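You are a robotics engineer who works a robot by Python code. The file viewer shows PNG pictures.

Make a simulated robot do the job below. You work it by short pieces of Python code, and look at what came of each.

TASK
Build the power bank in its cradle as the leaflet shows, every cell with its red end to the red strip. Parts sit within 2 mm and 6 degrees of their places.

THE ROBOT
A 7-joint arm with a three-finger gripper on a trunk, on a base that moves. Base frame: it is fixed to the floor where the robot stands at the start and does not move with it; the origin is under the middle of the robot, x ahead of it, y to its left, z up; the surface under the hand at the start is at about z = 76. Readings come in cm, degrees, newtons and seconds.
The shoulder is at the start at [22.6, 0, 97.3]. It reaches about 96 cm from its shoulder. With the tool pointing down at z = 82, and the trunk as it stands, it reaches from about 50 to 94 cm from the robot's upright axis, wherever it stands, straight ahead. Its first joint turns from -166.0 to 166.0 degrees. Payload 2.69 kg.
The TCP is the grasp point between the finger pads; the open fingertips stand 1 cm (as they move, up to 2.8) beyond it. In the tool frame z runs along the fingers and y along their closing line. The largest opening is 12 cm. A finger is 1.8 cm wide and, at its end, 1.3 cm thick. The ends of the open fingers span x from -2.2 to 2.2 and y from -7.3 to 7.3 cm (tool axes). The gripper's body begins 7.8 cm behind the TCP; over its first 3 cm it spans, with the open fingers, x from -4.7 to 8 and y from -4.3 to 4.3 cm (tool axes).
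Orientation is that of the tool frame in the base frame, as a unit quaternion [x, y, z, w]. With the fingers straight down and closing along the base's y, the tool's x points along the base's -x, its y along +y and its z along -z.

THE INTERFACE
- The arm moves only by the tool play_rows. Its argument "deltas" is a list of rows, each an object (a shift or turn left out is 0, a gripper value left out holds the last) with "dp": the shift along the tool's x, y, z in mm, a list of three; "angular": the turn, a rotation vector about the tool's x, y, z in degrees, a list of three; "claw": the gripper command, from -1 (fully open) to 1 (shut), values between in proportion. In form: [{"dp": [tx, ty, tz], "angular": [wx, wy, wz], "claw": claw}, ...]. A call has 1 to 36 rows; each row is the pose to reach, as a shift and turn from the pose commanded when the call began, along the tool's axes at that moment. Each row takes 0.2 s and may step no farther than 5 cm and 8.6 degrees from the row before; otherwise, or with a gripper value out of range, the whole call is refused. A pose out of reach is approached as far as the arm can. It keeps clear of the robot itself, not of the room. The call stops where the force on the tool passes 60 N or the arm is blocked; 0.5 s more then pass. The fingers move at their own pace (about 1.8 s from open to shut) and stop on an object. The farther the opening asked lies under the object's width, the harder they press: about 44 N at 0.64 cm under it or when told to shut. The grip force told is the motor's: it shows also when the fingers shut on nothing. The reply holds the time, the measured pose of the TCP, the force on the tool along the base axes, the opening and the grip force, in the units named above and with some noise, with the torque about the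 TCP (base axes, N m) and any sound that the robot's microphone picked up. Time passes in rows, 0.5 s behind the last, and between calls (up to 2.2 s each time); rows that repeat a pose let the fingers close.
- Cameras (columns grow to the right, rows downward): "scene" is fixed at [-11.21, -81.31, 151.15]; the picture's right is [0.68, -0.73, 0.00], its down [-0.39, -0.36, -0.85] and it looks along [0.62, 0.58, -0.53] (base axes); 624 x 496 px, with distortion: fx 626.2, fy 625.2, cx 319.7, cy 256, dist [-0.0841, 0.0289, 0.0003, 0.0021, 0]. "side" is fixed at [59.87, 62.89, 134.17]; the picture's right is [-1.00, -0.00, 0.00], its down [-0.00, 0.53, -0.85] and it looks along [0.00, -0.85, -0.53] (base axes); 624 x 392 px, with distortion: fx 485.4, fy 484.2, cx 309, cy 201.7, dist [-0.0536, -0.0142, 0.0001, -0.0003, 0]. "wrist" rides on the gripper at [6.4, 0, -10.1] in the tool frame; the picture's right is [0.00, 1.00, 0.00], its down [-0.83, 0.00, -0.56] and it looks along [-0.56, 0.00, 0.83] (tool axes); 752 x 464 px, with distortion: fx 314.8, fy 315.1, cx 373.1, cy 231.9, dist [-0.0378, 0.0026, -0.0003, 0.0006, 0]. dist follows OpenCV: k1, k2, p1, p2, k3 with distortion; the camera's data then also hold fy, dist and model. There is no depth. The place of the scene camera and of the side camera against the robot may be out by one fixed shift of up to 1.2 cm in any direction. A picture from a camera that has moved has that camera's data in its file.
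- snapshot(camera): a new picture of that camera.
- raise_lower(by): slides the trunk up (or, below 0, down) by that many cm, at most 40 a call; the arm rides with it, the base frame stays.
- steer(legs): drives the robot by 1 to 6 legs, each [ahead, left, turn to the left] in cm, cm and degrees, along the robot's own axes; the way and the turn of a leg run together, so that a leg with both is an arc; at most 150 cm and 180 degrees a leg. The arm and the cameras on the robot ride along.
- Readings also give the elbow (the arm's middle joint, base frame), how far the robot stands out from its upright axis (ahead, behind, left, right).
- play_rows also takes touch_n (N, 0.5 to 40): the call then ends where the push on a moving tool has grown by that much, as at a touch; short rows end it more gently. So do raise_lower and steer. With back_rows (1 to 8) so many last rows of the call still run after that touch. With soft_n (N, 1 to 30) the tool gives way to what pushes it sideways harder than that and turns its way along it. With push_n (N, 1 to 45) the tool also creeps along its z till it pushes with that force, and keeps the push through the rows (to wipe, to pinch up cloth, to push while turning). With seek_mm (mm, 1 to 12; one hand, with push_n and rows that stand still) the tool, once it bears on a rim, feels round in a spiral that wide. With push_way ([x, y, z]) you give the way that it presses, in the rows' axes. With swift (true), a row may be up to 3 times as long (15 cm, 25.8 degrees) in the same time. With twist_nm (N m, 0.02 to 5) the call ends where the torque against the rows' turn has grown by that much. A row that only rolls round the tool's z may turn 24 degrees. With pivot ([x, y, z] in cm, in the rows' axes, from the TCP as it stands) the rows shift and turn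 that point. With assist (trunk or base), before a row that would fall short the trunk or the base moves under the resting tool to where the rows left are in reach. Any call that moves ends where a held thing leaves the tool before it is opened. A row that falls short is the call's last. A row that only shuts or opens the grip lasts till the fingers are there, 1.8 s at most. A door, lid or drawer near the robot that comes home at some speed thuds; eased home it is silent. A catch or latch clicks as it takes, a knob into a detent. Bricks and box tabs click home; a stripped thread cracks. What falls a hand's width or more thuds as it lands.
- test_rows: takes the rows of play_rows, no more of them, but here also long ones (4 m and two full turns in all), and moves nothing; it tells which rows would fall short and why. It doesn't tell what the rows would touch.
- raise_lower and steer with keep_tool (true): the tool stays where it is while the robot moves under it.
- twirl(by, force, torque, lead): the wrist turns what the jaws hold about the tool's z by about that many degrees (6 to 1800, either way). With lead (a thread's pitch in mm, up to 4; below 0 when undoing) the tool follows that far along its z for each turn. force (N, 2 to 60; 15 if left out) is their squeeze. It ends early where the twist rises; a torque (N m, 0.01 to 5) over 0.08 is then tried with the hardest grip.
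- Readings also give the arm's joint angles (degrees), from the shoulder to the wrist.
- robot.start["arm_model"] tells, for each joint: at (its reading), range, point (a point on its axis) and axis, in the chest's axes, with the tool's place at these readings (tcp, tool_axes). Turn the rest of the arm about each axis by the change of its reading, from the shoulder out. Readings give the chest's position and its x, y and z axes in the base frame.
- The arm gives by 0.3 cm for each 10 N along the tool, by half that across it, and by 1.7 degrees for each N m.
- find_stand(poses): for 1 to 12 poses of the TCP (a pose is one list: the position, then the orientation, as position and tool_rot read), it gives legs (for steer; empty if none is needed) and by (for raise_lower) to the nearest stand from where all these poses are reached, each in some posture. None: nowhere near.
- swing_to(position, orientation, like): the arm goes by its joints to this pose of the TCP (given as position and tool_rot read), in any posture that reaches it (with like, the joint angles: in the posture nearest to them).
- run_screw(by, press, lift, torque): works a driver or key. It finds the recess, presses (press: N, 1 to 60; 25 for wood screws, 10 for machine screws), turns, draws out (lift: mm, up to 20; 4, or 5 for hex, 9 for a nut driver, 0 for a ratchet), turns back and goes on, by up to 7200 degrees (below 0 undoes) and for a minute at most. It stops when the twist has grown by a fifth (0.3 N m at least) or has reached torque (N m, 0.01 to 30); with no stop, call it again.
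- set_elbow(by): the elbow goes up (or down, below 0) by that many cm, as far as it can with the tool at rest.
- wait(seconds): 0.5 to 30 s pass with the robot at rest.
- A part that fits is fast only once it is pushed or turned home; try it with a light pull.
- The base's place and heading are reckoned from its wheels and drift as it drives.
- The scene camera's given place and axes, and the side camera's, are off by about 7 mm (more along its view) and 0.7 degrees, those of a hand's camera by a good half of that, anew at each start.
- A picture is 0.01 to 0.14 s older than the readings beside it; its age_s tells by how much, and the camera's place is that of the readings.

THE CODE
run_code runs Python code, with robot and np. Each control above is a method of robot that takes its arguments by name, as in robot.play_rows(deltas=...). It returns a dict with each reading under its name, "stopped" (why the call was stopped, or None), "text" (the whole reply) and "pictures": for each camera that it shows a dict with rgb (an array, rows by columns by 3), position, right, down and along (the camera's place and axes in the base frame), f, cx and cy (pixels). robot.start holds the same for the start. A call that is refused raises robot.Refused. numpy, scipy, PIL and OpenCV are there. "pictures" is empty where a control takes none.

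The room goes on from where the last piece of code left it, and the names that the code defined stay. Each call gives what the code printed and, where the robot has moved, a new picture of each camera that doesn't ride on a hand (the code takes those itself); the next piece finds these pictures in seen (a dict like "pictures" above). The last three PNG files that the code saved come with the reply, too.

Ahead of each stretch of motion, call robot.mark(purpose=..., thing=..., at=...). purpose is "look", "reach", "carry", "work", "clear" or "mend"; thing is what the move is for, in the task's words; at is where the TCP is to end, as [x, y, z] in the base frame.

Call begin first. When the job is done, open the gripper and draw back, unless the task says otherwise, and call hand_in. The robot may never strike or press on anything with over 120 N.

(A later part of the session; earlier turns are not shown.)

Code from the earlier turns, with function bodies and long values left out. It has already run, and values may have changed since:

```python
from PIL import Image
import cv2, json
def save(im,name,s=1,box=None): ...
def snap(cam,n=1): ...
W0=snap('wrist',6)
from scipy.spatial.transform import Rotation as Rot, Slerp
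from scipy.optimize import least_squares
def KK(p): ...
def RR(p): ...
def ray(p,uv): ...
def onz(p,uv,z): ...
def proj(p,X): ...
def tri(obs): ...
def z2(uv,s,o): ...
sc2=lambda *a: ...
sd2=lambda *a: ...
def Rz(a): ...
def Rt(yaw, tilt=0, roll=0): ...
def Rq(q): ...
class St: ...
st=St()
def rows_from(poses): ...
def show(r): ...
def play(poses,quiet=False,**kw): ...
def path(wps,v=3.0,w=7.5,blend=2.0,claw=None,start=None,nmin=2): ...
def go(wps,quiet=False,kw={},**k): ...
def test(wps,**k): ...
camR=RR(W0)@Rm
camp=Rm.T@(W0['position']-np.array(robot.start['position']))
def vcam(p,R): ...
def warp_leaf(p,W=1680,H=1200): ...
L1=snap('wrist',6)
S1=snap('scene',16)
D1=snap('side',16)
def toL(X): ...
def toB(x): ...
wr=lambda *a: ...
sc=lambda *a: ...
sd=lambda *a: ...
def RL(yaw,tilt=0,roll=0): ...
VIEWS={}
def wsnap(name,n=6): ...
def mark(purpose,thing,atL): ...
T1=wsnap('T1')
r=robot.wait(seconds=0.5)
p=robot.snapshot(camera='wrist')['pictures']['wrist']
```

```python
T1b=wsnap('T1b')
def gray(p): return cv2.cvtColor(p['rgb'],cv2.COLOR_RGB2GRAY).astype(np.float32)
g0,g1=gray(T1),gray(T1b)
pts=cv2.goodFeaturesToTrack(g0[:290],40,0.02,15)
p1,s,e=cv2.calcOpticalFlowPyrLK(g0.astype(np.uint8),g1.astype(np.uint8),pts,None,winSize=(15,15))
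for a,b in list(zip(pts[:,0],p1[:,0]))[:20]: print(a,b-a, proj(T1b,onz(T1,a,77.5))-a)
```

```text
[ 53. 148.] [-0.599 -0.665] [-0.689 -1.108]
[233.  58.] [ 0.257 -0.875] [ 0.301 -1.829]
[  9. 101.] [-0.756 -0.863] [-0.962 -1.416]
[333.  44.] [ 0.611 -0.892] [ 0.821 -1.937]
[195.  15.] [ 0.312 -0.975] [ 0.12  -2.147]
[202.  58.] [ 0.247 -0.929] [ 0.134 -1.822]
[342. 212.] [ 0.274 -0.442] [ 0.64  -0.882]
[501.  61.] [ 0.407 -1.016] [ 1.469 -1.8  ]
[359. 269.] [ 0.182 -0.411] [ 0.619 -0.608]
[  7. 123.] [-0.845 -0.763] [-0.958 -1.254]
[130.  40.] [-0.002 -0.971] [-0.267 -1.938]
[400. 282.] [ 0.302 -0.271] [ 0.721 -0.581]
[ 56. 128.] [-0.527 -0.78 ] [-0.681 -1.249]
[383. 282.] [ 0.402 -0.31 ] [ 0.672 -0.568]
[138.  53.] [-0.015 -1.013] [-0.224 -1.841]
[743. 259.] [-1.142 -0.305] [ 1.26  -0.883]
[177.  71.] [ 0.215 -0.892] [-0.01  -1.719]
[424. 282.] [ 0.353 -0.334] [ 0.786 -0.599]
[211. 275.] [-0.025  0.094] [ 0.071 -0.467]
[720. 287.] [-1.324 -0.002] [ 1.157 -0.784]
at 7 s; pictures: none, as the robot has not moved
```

```python
def cen(p,uv,kind,rad=5):
    im=p['rgb'].astype(float); R_,G_,B_=im[...,0],im[...,1],im[...,2]
    sc_={'red':R_-(G_+B_)/2,'gold':(R_+G_)/2-B_,'dark':-(R_+G_+B_)/3,'light':(R_+G_+B_)/3}[kind]
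    uv=np.array(uv,float); yy,xx=np.mgrid[:im.shape[0],:im.shape[1]]
    for it in range(4):
        m=(xx-uv[0])**2+(yy-uv[1])**2<=rad**2; v=sc_[m]; lo=np.percentile(v,35); w=np.clip(v-lo-0.2*(v.max()-lo),0,None)
        uv=np.array([(xx[m]*w).sum(),(yy[m]*w).sum()])/w.sum()
    return uv
FIX={'S':S1,'D':D1}
OBS={}
def ob(name,view,uv): OBS.setdefault(name,{})[view]=np.array(uv,float)
w6=lambda *a:z2(a,6,(250,0)); w4=lambda *a:z2(a,4,(190,0)); t5=lambda *a:z2(a,5,(320,0)); t5b=lambda *a:z2(a,5,(0,0))
s12=lambda *a:z2(a,12,(260,288)); s5=lambda *a:z2(a,5,(245,195)); d5=lambda *a:z2(a,5,(100,160)); d14=lambda *a:z2(a,14,(292,195))
for i,(a,b) in enumerate(zip([(605,717),(733,758),(855,797),(975,836),(1092,873),(1207,910)],[(314,411),(310,616),(306,799),(302,960),(299,1103),(296,1231)])):
    ob(f'plus{i}','W0',cen(W0,w6(*a),'red',5)); ob(f'plus{i}','T1',cen(T1,t5(*b),'red',8))
for i,(a,b) in enumerate(zip([(684,436),(819,482),(950,527),(1078,572),(1202,615),(1323,660)],[(729,416),(699,620),(671,802),(647,963),(625,1105),(605,1234)])):
    ob(f'minus{i}','W0',cen(W0,w6(*a),'dark',2.5)); ob(f'minus{i}','T1',cen(T1,t5(*b),'dark',3.5))
ob('spot','W0',cen(W0,w6(1322,166),'dark',5)); ob('spot','T1',cen(T1,t5(1067,616),'dark',6)); ob('spot','S',cen(S1,s12(37,636),'dark',2.5)); ob('spot','D',cen(D1,d14(1150,777),'dark',2.5))
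for nm,a,b in [('gDisp',(473,884),(673,237)),('gUsb',(452,764),(984,77)),('gFuse',(516,793),(1003,292)),('gLed',(541,741),(1184,325))]:
    ob(nm,'W0',cen(W0,w4(*a),'gold',6)); ob(nm,'T1',cen(T1,t5b(*b),'gold',4))
ob('tube','W0',w4(514,846)); ob('tube','T1',t5b(851,340)); ob('tube','S',s5(706,641)); ob('tube','D',d5(926,202))
for nm,a,b in [('dispA',(482,1101),(24,472)),('dispB',(551,1058),(314,629)),('dispC',(593,1097),(291,772)),('dispD',(525,1139),(10,622))]:
    ob(nm,'W0',w4(*a)); ob(nm,'T1',t5b(*b))
ob('pcbFL','W0',w4(534,933)); ob('pcbFL','T1',t5b(634,460))
ob('pcbNL','W0',w4(582,713)); ob('pcbNL','T1',t5b(1288,422))
ob('pcbFR','W0',w4(401,906)); ob('pcbFR','T1',t5b(453,8))
ob('lidsq','W0',w4(716,1180)); ob('lidsq','T1',z2((126,447),2,(0,0))); ob('lidsq','S',s5(794,438)); ob('lidsq','D',d5(612,272))
ob('bolt-','W0',w4(296,255)); ob('bolt-','S',s12(1080,1108))
ob('bolt+','W0',w4(1228,567)); ob('bolt+','D',d14(434,957))
ob('plate1','W0',w4(313,498)); ob('plate1','S',s12(1345,905))
ob('plate2','W0',w4(1100,742)); ob('plate2','D',d14(72,793)); ob('plate2','T1',t5(95,1388))
ob('plate3','W0',w4(1303,346)); ob('plate3','D',d14(855,942)); ob('plate3','S',s12(52,328))
ob('plate4','W0',w4(383,6)); ob('plate4','D',d14(1122,195)); ob('plate4','S',s12(712,1160))
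for nm,a,b,c in [('btn',(1061,675),(792,68),(178,1042)),('led',(960,577),(696,166),(422,1111)),('win',(826,793),(992,140),(243,741))]:
    ob(nm,'S',s5(*a)); ob(nm,'D',d5(*b)); ob(nm,'W0',w4(*c))
sA=lambda *a:z2(a,12,(258,203)); dA=lambda *a:z2(a,8,(105,270))
for nm,a,b in [('bar1+',(424,240),(500,639)),('bar1-',(782,546),(814,157)),('bar2+',(597,194),(310,595)),('bar2-',(965,487),(642,124)),('redT+',(92,285),(874,678)),('redT-',(418,572),(1128,198)),('blkT+',(245,242),(705,645)),('blkT-',(562,515),(978,176))]:
    ob(nm,'S',sA(*a)); ob(nm,'D',dA(*b))
ob('bar1-','T1',cen(T1,z2((489,774),2,(0,0)),'dark',2.5)); ob('bar2-','T1',cen(T1,z2((416,775),2,(0,0)),'dark',2.5))
ob('pinFR','T1',t5(420,272)); ob('pinFR','W0',w6(521,667))
ob('pinNR','T1',t5(733,280)); ob('pinNR','W0',w6(569,477))
ob('bossF','T1',t5(212,133)); ob('bossF','W0',w6(441,737))
ob('bossN','T1',t5(899,143)); ob('bossN','W0',w6(541,298))
ob('pinPCB','T1',t5(738,141)); ob('pinPCB','W0',w6(512,420))
camp0=camp.copy(); camR0=camR.copy()
CAL={'he':np.zeros(6),'v':{},'f':{k:np.zeros(6) for k in FIX}}
def cam_of(name,he=None,dv=None):
    if name in FIX:
        p=dict(FIX[name]); d=CAL['f'][name] if dv is None else dv
        M=RR(FIX[name])@Rot.from_rotvec(d[3:],degrees=True).as_matrix().T; p.update(position=FIX[name]['position']+d[:3],right=M[0],down=M[1],along=M[2]); return p
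    v=VIEWS[name]; he=CAL['he'] if he is None else he; d=CAL['v'].get(name,np.zeros(6)) if dv is None else dv
    R=Rot.from_rotvec(d[3:],degrees=True).as_matrix()@v['tR']; tp=v['tp']+d[:3]
    M=camR0@Rot.from_rotvec(he[3:],degrees=True).as_matrix().T@R.T
    p=dict(v); p.update(position=tp+R@(camp0+he[:3]),right=M[0],down=M[1],along=M[2],tR=R,tp=tp); return p
PT={}; EXTRA=[]
def BA(verbose=True):
    names=[k for k in OBS if len(OBS[k])>1]; vs=sorted({v for k in names for v in OBS[k]})
    X0=[PT[k] if k in PT else tri([(cam_of(v),uv) for v,uv in OBS[k].items()])[0] for k in names]
    x0=np.r_[CAL['he'],np.concatenate([CAL['f'][v] if v in FIX else CAL['v'].get(v,np.zeros(6)) for v in vs]),np.ravel(X0)]
    idx={v:[i for i,k in enumerate(names) if v in OBS[k]] for v in vs}; uvs={v:np.array([OBS[names[i]][v] for i in idx[v]]) for v in vs}
    def f(x,det=False):
        he=x[:6]; X=x[6+6*len(vs):].reshape(-1,3); res=[(he-np.r_[.08,0,0,0,0,0])/np.r_[.3,.3,.3,.4,.4,.4]]; D={}
        for j,v in enumerate(vs):
            d=x[6+6*j:12+6*j]; res.append(d/(np.r_[1,1,1,.7,.7,.7] if v in FIX else np.r_[.045,.045,.045,.08,.08,.08]))
            e=proj(cam_of(v,he,d),X[idx[v]])-uvs[v]; D[v]=e; e=e/0.35; res.append((e/np.sqrt(1+np.abs(e)/2)).ravel())
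        for g in EXTRA: res.append(np.atleast_1d(g(he,dict(zip(names,X)))))
        return D if det else np.concatenate(res)
    s=least_squares(f,x0); x=s.x; CAL['he']=x[:6]
    for j,v in enumerate(vs): CAL['f' if v in FIX else 'v'][v]=x[6+6*j:12+6*j]
    for k,X in zip(names,x[6+6*len(vs):].reshape(-1,3)): PT[k]=X
    sd_=np.sqrt(np.diag(np.linalg.pinv(s.jac.T@s.jac))); print('he',x[:6],'sd',sd_[:6]); D=f(x,True)
    for j,v in enumerate(vs): print(v,x[6+6*j:12+6*j],'rms',np.sqrt((D[v]**2).mean()).round(2),[(names[i],e.round(1)) for i,e in zip(idx[v],D[v]) if np.abs(e).max()>1])
    if verbose:
        for k in names: print(k,toL(PT[k]).round(2),end=' | ')
BA()
```

```text
he [ 0.705 -0.093 -0.029  0.361 -0.246 -0.068] sd [0.098 0.102 0.283 0.194 0.152 0.277]
D [ 0.755  0.529 -0.833 -0.589  1.293 -0.131] rms 0.75 [('lidsq', array([-0.4, -1.1])), ('plate4', array([ 1.7, -3.7]))]
S [ 0.105  0.393  0.496 -0.774  0.004  0.665] rms 0.32 [('plate3', array([-0.1, -1.3]))]
T1 [ 0.006 -0.008  0.01   0.025 -0.036 -0.064] rms 9.51 [('spot', array([-0.3, 78.4]))]
W0 [-0.008  0.006 -0.01   0.013  0.017  0.067] rms 0.36 [('spot', array([-1.9, -2. ])), ('pcbNL', array([0.2, 1.3]))]
plus0 [ 1.71 -3.44 77.24] | plus1 [ 1.71 -1.29 77.22] | plus2 [ 1.72  0.87 77.2 ] | plus3 [ 1.73  3.01 77.2 ] | plus4 [ 1.74  5.18 77.18] | plus5 [ 1.75  7.33 77.18] | minus0 [-2.69 -3.42 77.23] | minus1 [-2.7  -1.27 77.17] | minus2 [-2.69  0.88 77.19] | minus3 [-2.68  3.03 77.19] | minus4 [-2.67  5.16 77.22] | minus5 [-2.66  7.31 77.25] | spot [-9.01  4.34 75.86] | gDisp [14.32 -5.22 77.43] | gUsb [10.52 -6.48 77.78] | gFuse [11.05 -4.64 77.36] | gLed [ 9.19 -4.31 77.49] | tube [12.42 -4.29 78.01] | dispA [22.08 -3.27 78.11] | dispB [19.56 -1.55 78.17] | dispC [20.77  0.1  78.17] | dispD [23.63 -1.62 77.84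] | pcbFL [15.62 -3.1  77.42] | pcbNL [ 8.37 -3.35 77.25] | pcbFR [17.23 -7.33 75.49] | lidsq [23.18  4.95 78.15] | bolt- [ -0.56 -12.53  76.25] | bolt+ [-0.53 11.79 76.24] | plate1 [  4.74 -11.28  76.82] | plate2 [ 4.87 10.63 76.87] | plate3 [-5.92 10.52 76.85] | plate4 [ -5.91 -11.29  76.52] | btn [ 22.26 -12.9   78.58] | led [23.87 -5.14 77.34] | win [ 12.14 -12.37  76.8 ] | bar1+ [15.44 39.67 76.84] | bar1- [15.98 25.9  76.85] | bar2+ [19.44 39.82 76.74] | bar2- [19.94 26.17 76.85] | redT+ [ 7.89 39.21 78.09] | redT- [ 8.48 26.35 78.34] | blkT+ [11.22 39.41 77.99] | blkT- [11.67 26.77 78.39] | pinFR [ 0.82 -4.89 79.28] | pinNR [-1.97 -4.86 79.41] | bossF [ 2.73 -5.94 77.49] | bossN [-3.87 -5.93 77.52] | pinPCB [-2.23 -5.92 77.88] |
at 7 s; pictures: none, as the robot has not moved
```

```python
del OBS['spot']['T1']; del OBS['plate4']['D']; del OBS['pcbFR']; PT.clear()
BA(False)
def tcam(he=None):
    he=CAL['he'] if he is None else he
    M=camR0@Rot.from_rotvec(he[3:],degrees=True).as_matrix().T
    p=dict(W0); p.update(position=camp0+he[:3],right=M[0],down=M[1],along=M[2]); return p
tips=np.array([(2.2,6,1),(0.4,6,1),(-0.4,6,1),(-2.2,6,1),(0.9,-6,1),(-0.9,-6,1)])
print(proj(tcam(),tips)); print(proj(tcam(np.zeros(6)),tips))
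def drawpts(p,uvs,name,s,box,cols=None):
    im=Image.fromarray(p['rgb'] if isinstance(p,dict) else p).crop(box); im=np.array(im.resize((int(im.width*s),int(im.height*s)),Image.BICUBIC))
    for i,uv in enumerate(uvs):
        q=(np.array(uv)-box[:2]+.5)*s-.5; cv2.drawMarker(im,tuple(int(round(v)) for v in q),(255,0,0) if cols is None else cols[i],cv2.MARKER_CROSS,12,1)
    Image.fromarray(im).save(name)
U=np.r_[proj(tcam(),tips),proj(tcam(np.zeros(6)),tips)]; cols=[(255,0,0)]*6+[(255,255,0)]*6
drawpts(T1,U,'a.png',7,(480,160,640,360),cols); drawpts(W0,U,'b.png',7,(130,180,260,330),cols)
```

```text
he [ 0.691 -0.073 -0.043  0.363 -0.192  0.013] sd [0.101 0.107 0.283 0.214 0.156 0.279]
D [ 0.13  -0.012 -1.421 -0.647  0.592 -0.159] rms 0.3 []
S [ 0.365  0.598  0.922 -0.759  0.324  0.518] rms 0.24 []
T1 [ 0.007 -0.008 -0.001  0.029 -0.043 -0.045] rms 0.14 []
W0 [-0.008  0.007  0.002  0.018  0.025  0.045] rms 0.19 [('pcbNL', array([0.2, 1.3]))]
[[532.176 170.444]
 [520.1   210.831]
 [515.244 226.904]
 [505.311 259.483]
 [230.069 198.477]
 [240.155 234.704]]
[[533.383 154.307]
 [520.976 197.17 ]
 [515.991 214.198]
 [505.809 248.652]
 [221.459 184.971]
 [232.386 223.439]]
at 7 s; pictures: a.png, b.png
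```

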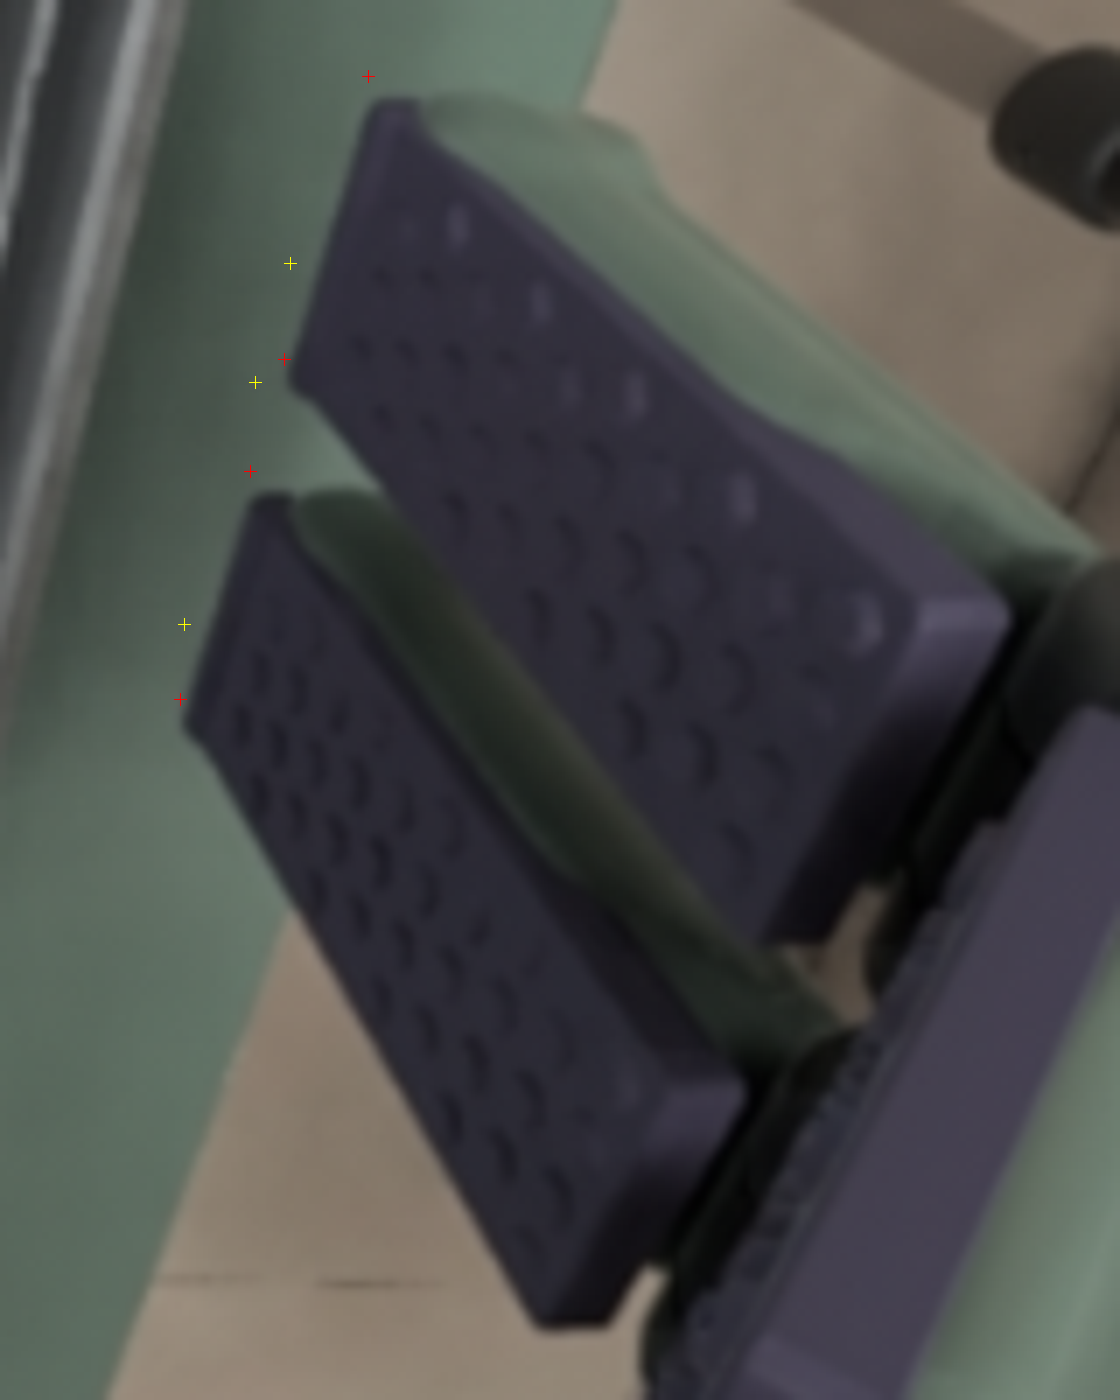

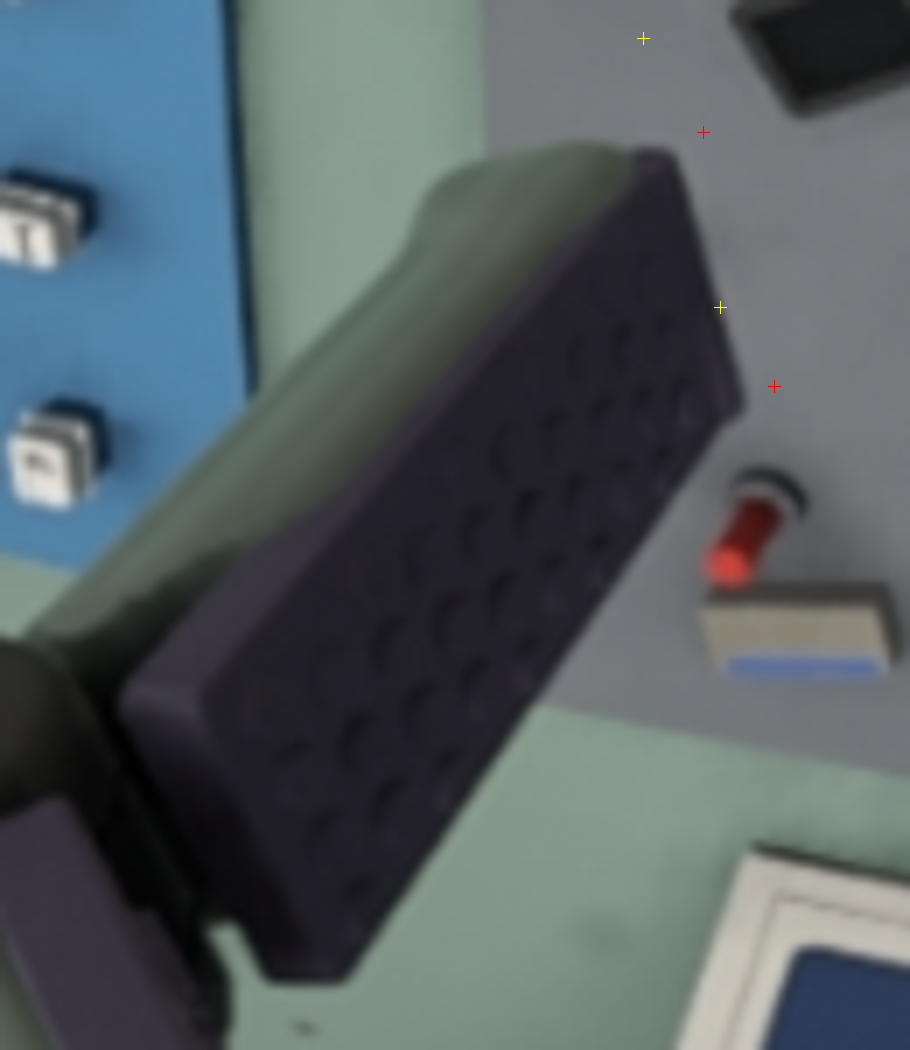

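```python
tipuv=np.array([z2(a,7,(480,160)) for a in [(372,100),(290,383),(253,495),(183,722)]]+[z2(a,7,(130,180)) for a in [(676,150),(746,402)]])
tips=np.array([(2.2,6,1),(0.4,6,1),(-0.4,6,1),(-2.2,6,1),(0.9,-6,1),(-0.9,-6,1)])*[1,11.97/12,1]
EXTRA[:]=[lambda he,P:((proj(tcam(he),tips)-tipuv)/1.0).ravel()]
BA(); print(); print(proj(tcam(),tips)-tipuv)
```

```text
he [ 0.669 -0.003  0.214  0.453 -0.15  -0.108] sd [0.038 0.057 0.036 0.165 0.133 0.17 ]
D [-0.011 -0.052 -1.702 -0.662  0.656 -0.05 ] rms 0.3 [('lidsq', array([-0.5, -1.1]))]
S [ 0.573  0.64   0.674 -0.799  0.346  0.627] rms 0.24 []
T1 [ 0.024  0.002 -0.     0.036 -0.038 -0.044] rms 0.15 []
W0 [-0.025 -0.003  0.003  0.006  0.033  0.039] rms 0.19 [('pcbNL', array([0.2, 1.3]))]
plus0 [ 1.66 -3.42 77.  ] | plus1 [ 1.66 -1.28 76.98] | plus2 [ 1.67  0.88 76.95] | plus3 [ 1.68  3.03 76.95] | plus4 [ 1.69  5.19 76.92] | plus5 [ 1.69  7.35 76.92] | minus0 [-2.73 -3.4  76.97] | minus1 [-2.74 -1.26 76.91] | minus2 [-2.74  0.9  76.93] | minus3 [-2.73  3.05 76.92] | minus4 [-2.73  5.17 76.95] | minus5 [-2.72  7.33 76.97] | spot [-8.97  4.58 75.62] | gDisp [14.2  -5.19 77.29] | gUsb [10.44 -6.45 77.59] | gFuse [10.98 -4.61 77.17] | gLed [ 9.13 -4.29 77.28] | tube [12.35 -4.26 77.81] | dispA [21.88 -3.25 78.01] | dispB [19.4  -1.54 78.04] | dispC [20.61  0.11 78.03] | dispD [23.41 -1.61 77.75] | pcbFL [15.5  -3.08 77.27] | pcbNL [ 8.3  -3.33 77.05] | lidsq [23.01  4.94 77.99] | bolt- [ -0.63 -12.47  76.18] | bolt+ [-0.58 11.81 75.97] | plate1 [  4.66 -11.23  76.72] | plate2 [ 4.8  10.63 76.62] | plate3 [-5.96 10.56 76.56] | plate4 [ -5.98 -11.21  76.61] | btn [ 22.16 -12.85  78.38] | led [23.75 -5.12 77.14] | win [ 12.08 -12.31  76.6 ] | bar1+ [15.27 39.4  76.72] | bar1- [15.81 25.73 76.69] | bar2+ [19.26 39.53 76.62] | bar2-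 [19.76 25.99 76.71] | redT+ [ 7.74 38.99 77.96] | redT- [ 8.36 26.24 78.19] | blkT+ [11.06 39.16 77.86] | blkT- [11.53 26.63 78.24] | pinFR [ 0.77 -4.87 79.06] | pinNR [-2.02 -4.84 79.18] | bossF [ 2.69 -5.92 77.26] | bossN [-3.91 -5.91 77.27] | pinPCB [-2.27 -5.9  77.63] | 
[[ 0.4   -0.645]
 [-0.336 -0.168]
 [-0.048  0.077]
 [-0.251  0.517]
 [ 0.144 -0.164]
 [ 0.577  0.494]]
at 7 s; pictures: none, as the robot has not moved
```

```python
def ortho(view,z,ur,vr,s=100,grid=1.0,gain=None):
    # picture: v to the left->right is decreasing (as the robot sees it), u upward
    p=cam_of(view) if isinstance(view,str) else view
    us=ur[1]-np.arange(int((ur[1]-ur[0])*s))/s; vs=vr[1]-np.arange(int((vr[1]-vr[0])*s))/s
    V,U=np.meshgrid(vs,us); X=toB(np.stack([U,V,np.full_like(U,z)],-1)); uv=proj(p,X).astype(np.float32)
    im=cv2.remap(p['rgb'],uv[...,0],uv[...,1],cv2.INTER_CUBIC)
    if gain: im=(255*(im/255.)**gain).astype(np.uint8)
    if grid:
        for u in np.arange(np.ceil(ur[0]/grid)*grid,ur[1]+1e-6,grid):
            y=int(round((ur[1]-u)*s)); cv2.putText(im,f'{u:g}',(2,y-2),0,.45,(255,255,0),1)
            for v in np.arange(np.ceil(vr[0]/grid)*grid,vr[1]+1e-6,grid):
                x=int(round((vr[1]-v)*s)); cv2.drawMarker(im,(x,y),(255,255,0),cv2.MARKER_CROSS,5,1)
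        for v in np.arange(np.ceil(vr[0]/grid)*grid,vr[1]+1e-6,grid): cv2.putText(im,f'{v:g}',(int((vr[1]-v)*s)+2,im.shape[0]-4),0,.45,(255,255,0),1)
    return im
def L(view,uv,z): return toL(onz(cam_of(view),uv,z))
def T(*obs):
    X,e=tri([(cam_of(v),uv) for v,uv in obs]); return toL(X).round(2),np.abs(e).max()
print('backF R',T(('T1',t5(180,290)),('W0',w6(510,797)),('S',s12(1018,605))))
print('backF L',T(('T1',t5(200,1350)),('W0',w6(1252,1027)),('S',s12(606,170))))
print('backN R',T(('T1',t5(935,300)),('W0',w6(634,303))))
print('backN L',T(('T1',t5(717,1353)),('W0',w6(1457,603))))
print('rib1F',T(('T1',t5(304,530)),('W0',w6(672,750)))); print('rib1N',T(('T1',t5(755,537)),('W0',w6(755,452))))
print('rib5F',T(('T1',t5(292,1207)),('W0',w6(1160,910)))); print('rib5N',T(('T1',t5(644,1211)),('W0',w6(1272,635))))
print('pin FL',T(('T1',t5(361,1410)),('W0',w6(1334,934)))); print('pin NL',T(('T1',t5(568,1413)),('W0',w6(1420,766))))
print('post FR',T(('T1',t5(361,231)),('W0',w6(496,692))),T(('T1',t5(473,233)),('W0',w6(511,624))))
print('post NR',T(('T1',t5(668,235)),('W0',w6(546,478))),T(('T1',t5(785,237)),('W0',w6(558,429))))
for z in (77.9,79.1):
    a=ortho('T1',z,(-5.5,4.5),(-10.5,10.5),70); b=ortho('W0',z,(-5.5,4.5),(-10.5,10.5),70)
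    save(np.vstack([a,b]),f'o{z}.png')
```

```text
backF R (array([ 3.  , -4.61, 78.2 ]), np.float64(0.8))
backF L (array([ 3.13,  8.74, 77.67]), np.float64(2.2))
backN R (array([-4.31, -4.6 , 77.94]), np.float64(0.4))
backN L (array([-4.26,  8.52, 78.13]), np.float64(0.2))
rib1F (array([ 1.75, -2.26, 77.28]), np.float64(0.1))
rib1N (array([-2.96, -2.35, 77.83]), np.float64(0.2))
rib5F (array([ 1.74,  6.36, 77.67]), np.float64(0.5))
rib5N (array([-2.92,  6.07, 78.08]), np.float64(0.6))
pin FL (array([ 0.81,  8.72, 79.15]), np.float64(0.1))
pin NL (array([-2.03,  8.76, 79.13]), np.float64(0.2))
post FR (array([ 1.3 , -5.16, 78.8 ]), np.float64(0.5)) (array([ 0.28, -5.16, 78.75]), np.float64(0.1))
post NR (array([-1.68, -5.17, 77.87]), np.float64(1.0)) (array([-2.52, -5.16, 78.81]), np.float64(0.3))
at 7 s; pictures: o77.9.png, o79.1.png
```

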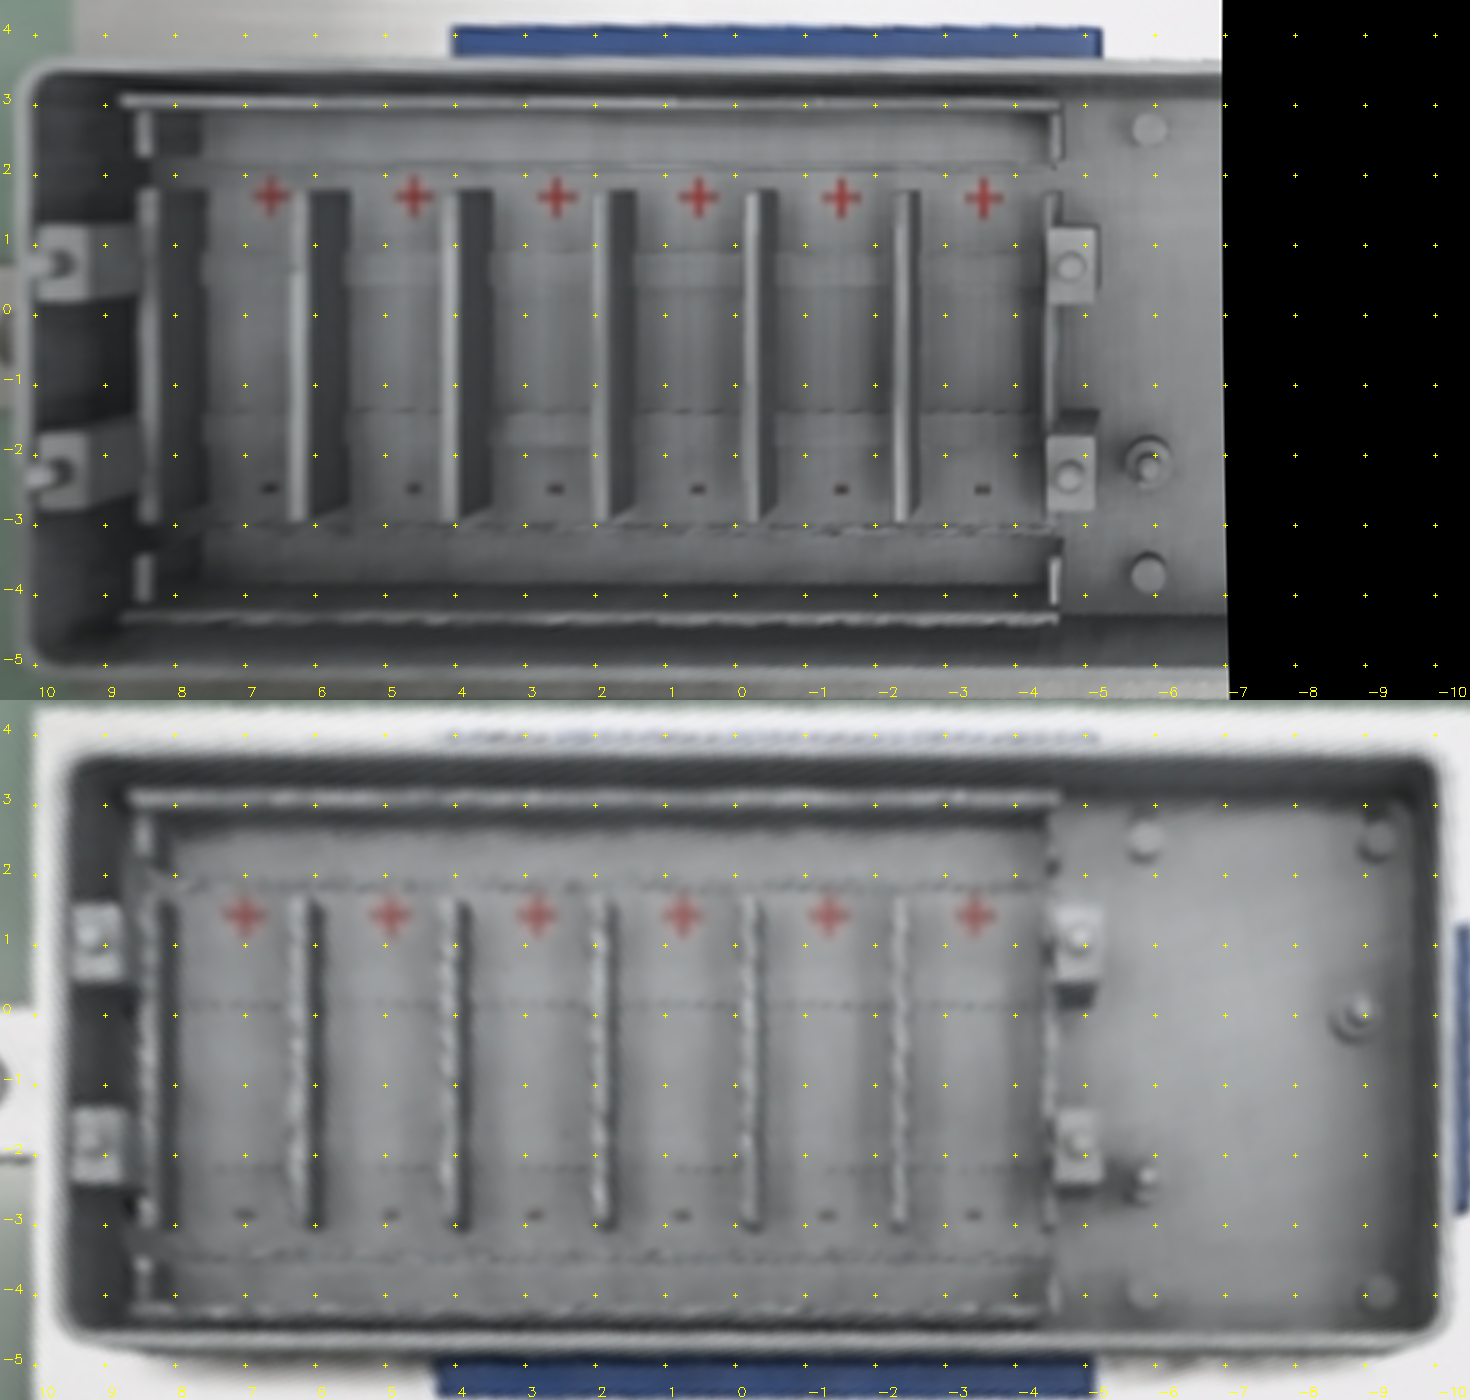

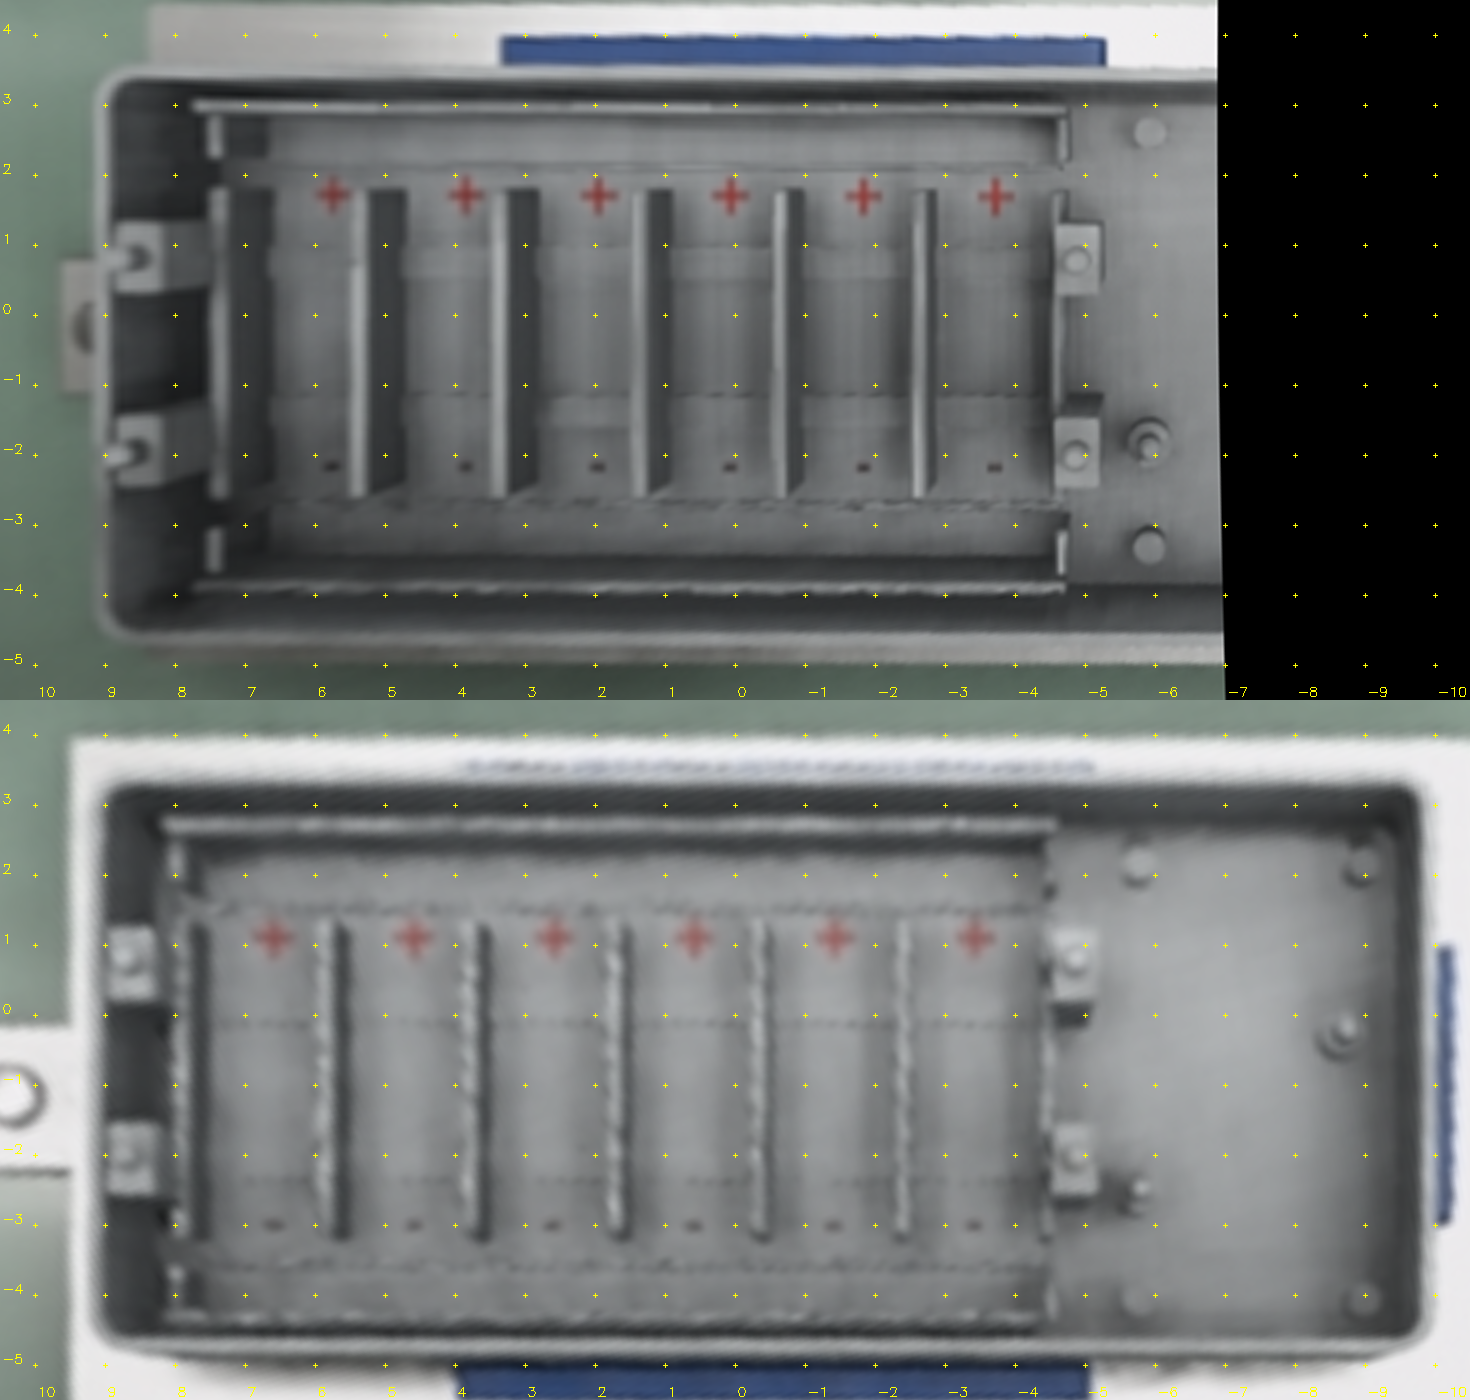

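```python
def cw(w): return 1-w/6.0
mark('reach','red strip',[8.05,32.6,84])
r=go([(toB([6,20,86]),RL(92)),(toB([8.05,32.6,84]),RL(92.8))],claw=cw(2.2),blend=5)
p=wsnap('R1'); save(p,'w.png',2)
```

```text
t 10.3 p [71.3, 9.69, 84.1] F [-0.1, -0.1, -1.3] T [0.03, 0.03, -0.01] w 2.18 gf 0.0 stop None
   > joints allow a turn about the tool's z of: [100.0, -240.0]
   err [0.04  0.048 0.1  ] [-0.141  0.181 -0.332] j [-62.8, 97.1, 81.1, 102.1, 80.9, 97.1, 64.2]
at 10 s; pictures: scene, side, w.png
```

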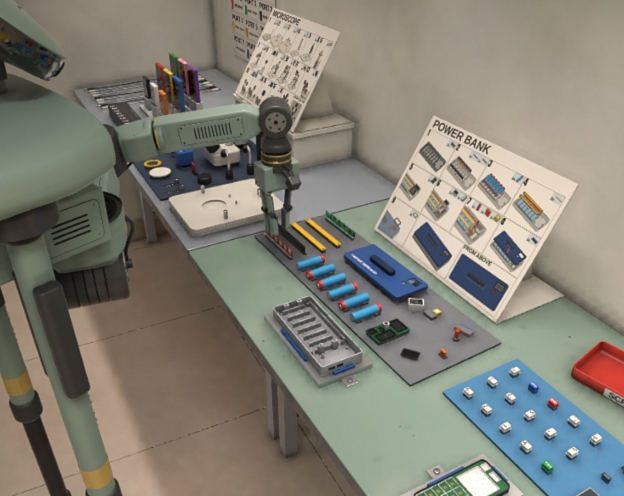

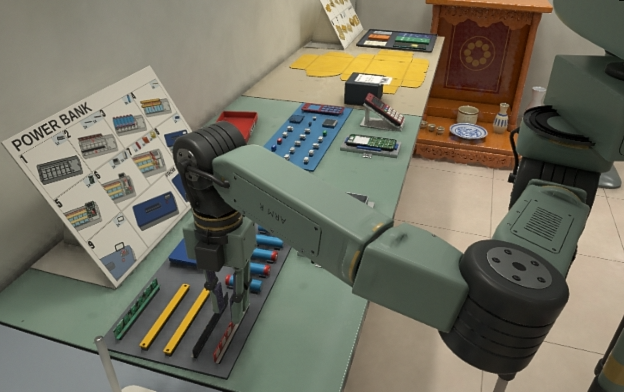

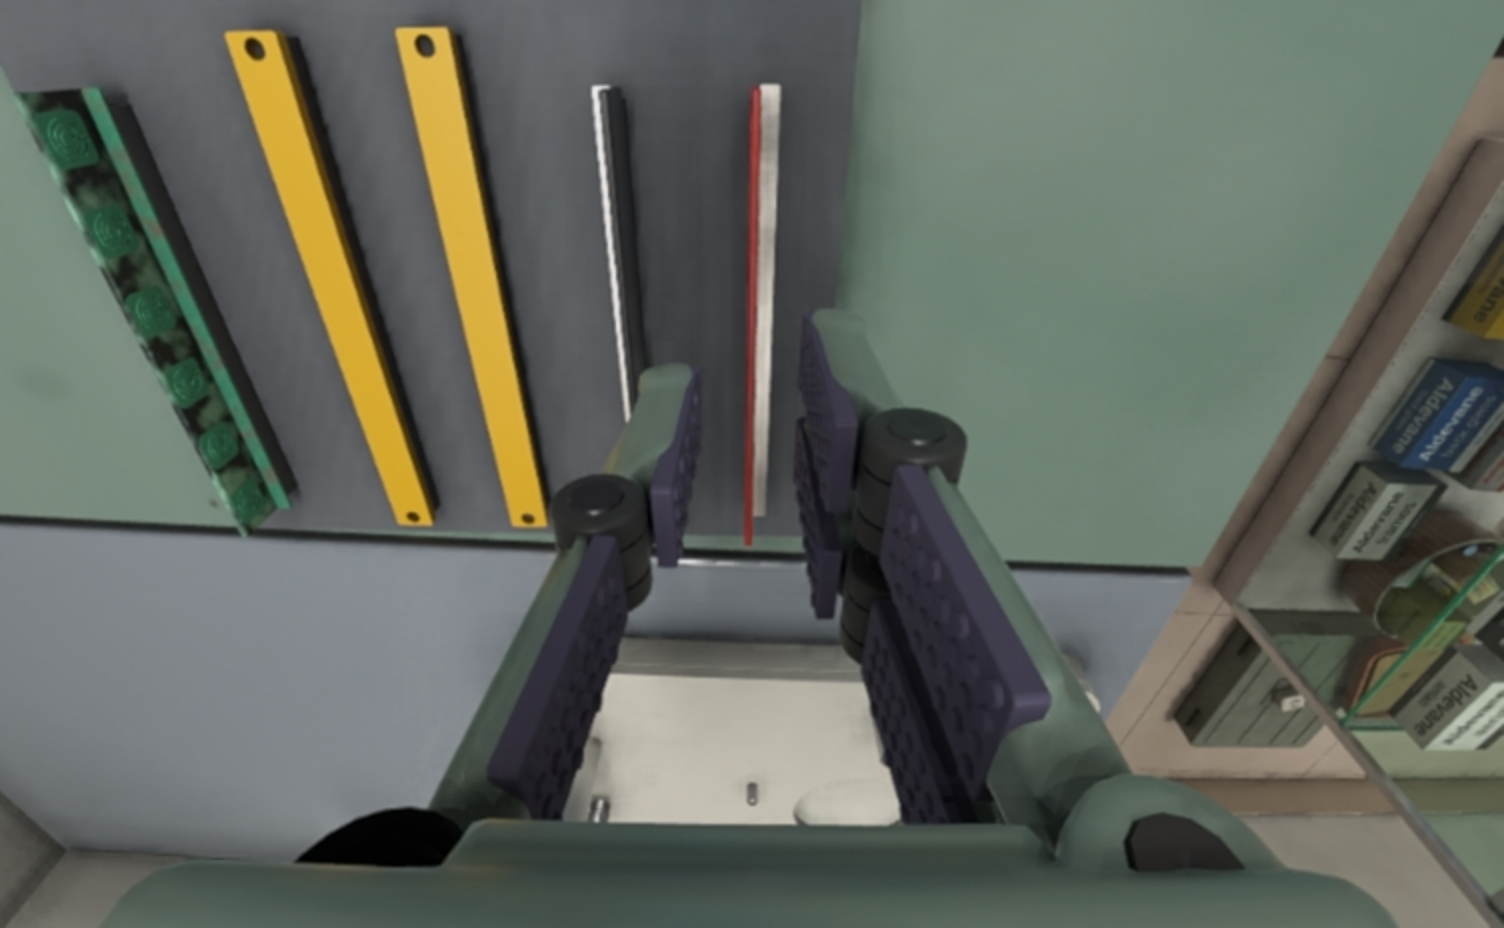

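```python
R1=VIEWS['R1']
save(R1,'a.png',8,(280,25,420,150)); save(R1,'b.png',8,(300,140,440,290))
h=lambda *a:z2(a,2,(0,0))
ob('bar1-','R1',cen(R1,h(425,46),'dark',7)); ob('bar2-','R1',cen(R1,h(255,48),'dark',7)); ob('bar1+','R1',cen(R1,h(528,518),'dark',4)); ob('bar2+','R1',cen(R1,h(413,516),'dark',4))
BA(False)
for k in('bar1-','bar1+','bar2-','bar2+'): print(k,toL(PT[k]))
```

```text
he [ 0.712  0.033  0.236  0.491 -0.332  0.085] sd [0.035 0.046 0.035 0.148 0.119 0.121]
D [ 0.023 -0.127 -1.07  -0.341  0.337 -0.242] rms 0.29 []
R1 [-0.026  0.002 -0.038  0.007  0.034 -0.013] rms 0.07 []
S [-0.067  0.13   0.087 -0.412  0.045  0.492] rms 0.26 []
T1 [ 0.059 -0.01   0.031  0.041 -0.095 -0.054] rms 0.32 [('bar2-', array([-2.4,  0.3]))]
W0 [-0.033  0.008  0.009  0.038  0.046  0.026] rms 0.2 [('pcbNL', array([0.2, 1.3]))]
bar1- [15.976 25.761 76.818]
bar1+ [15.431 39.54  77.082]
bar2- [20.018 25.91  76.895]
bar2+ [19.475 39.685 77.058]
at 10 s; pictures: a.png, b.png
```

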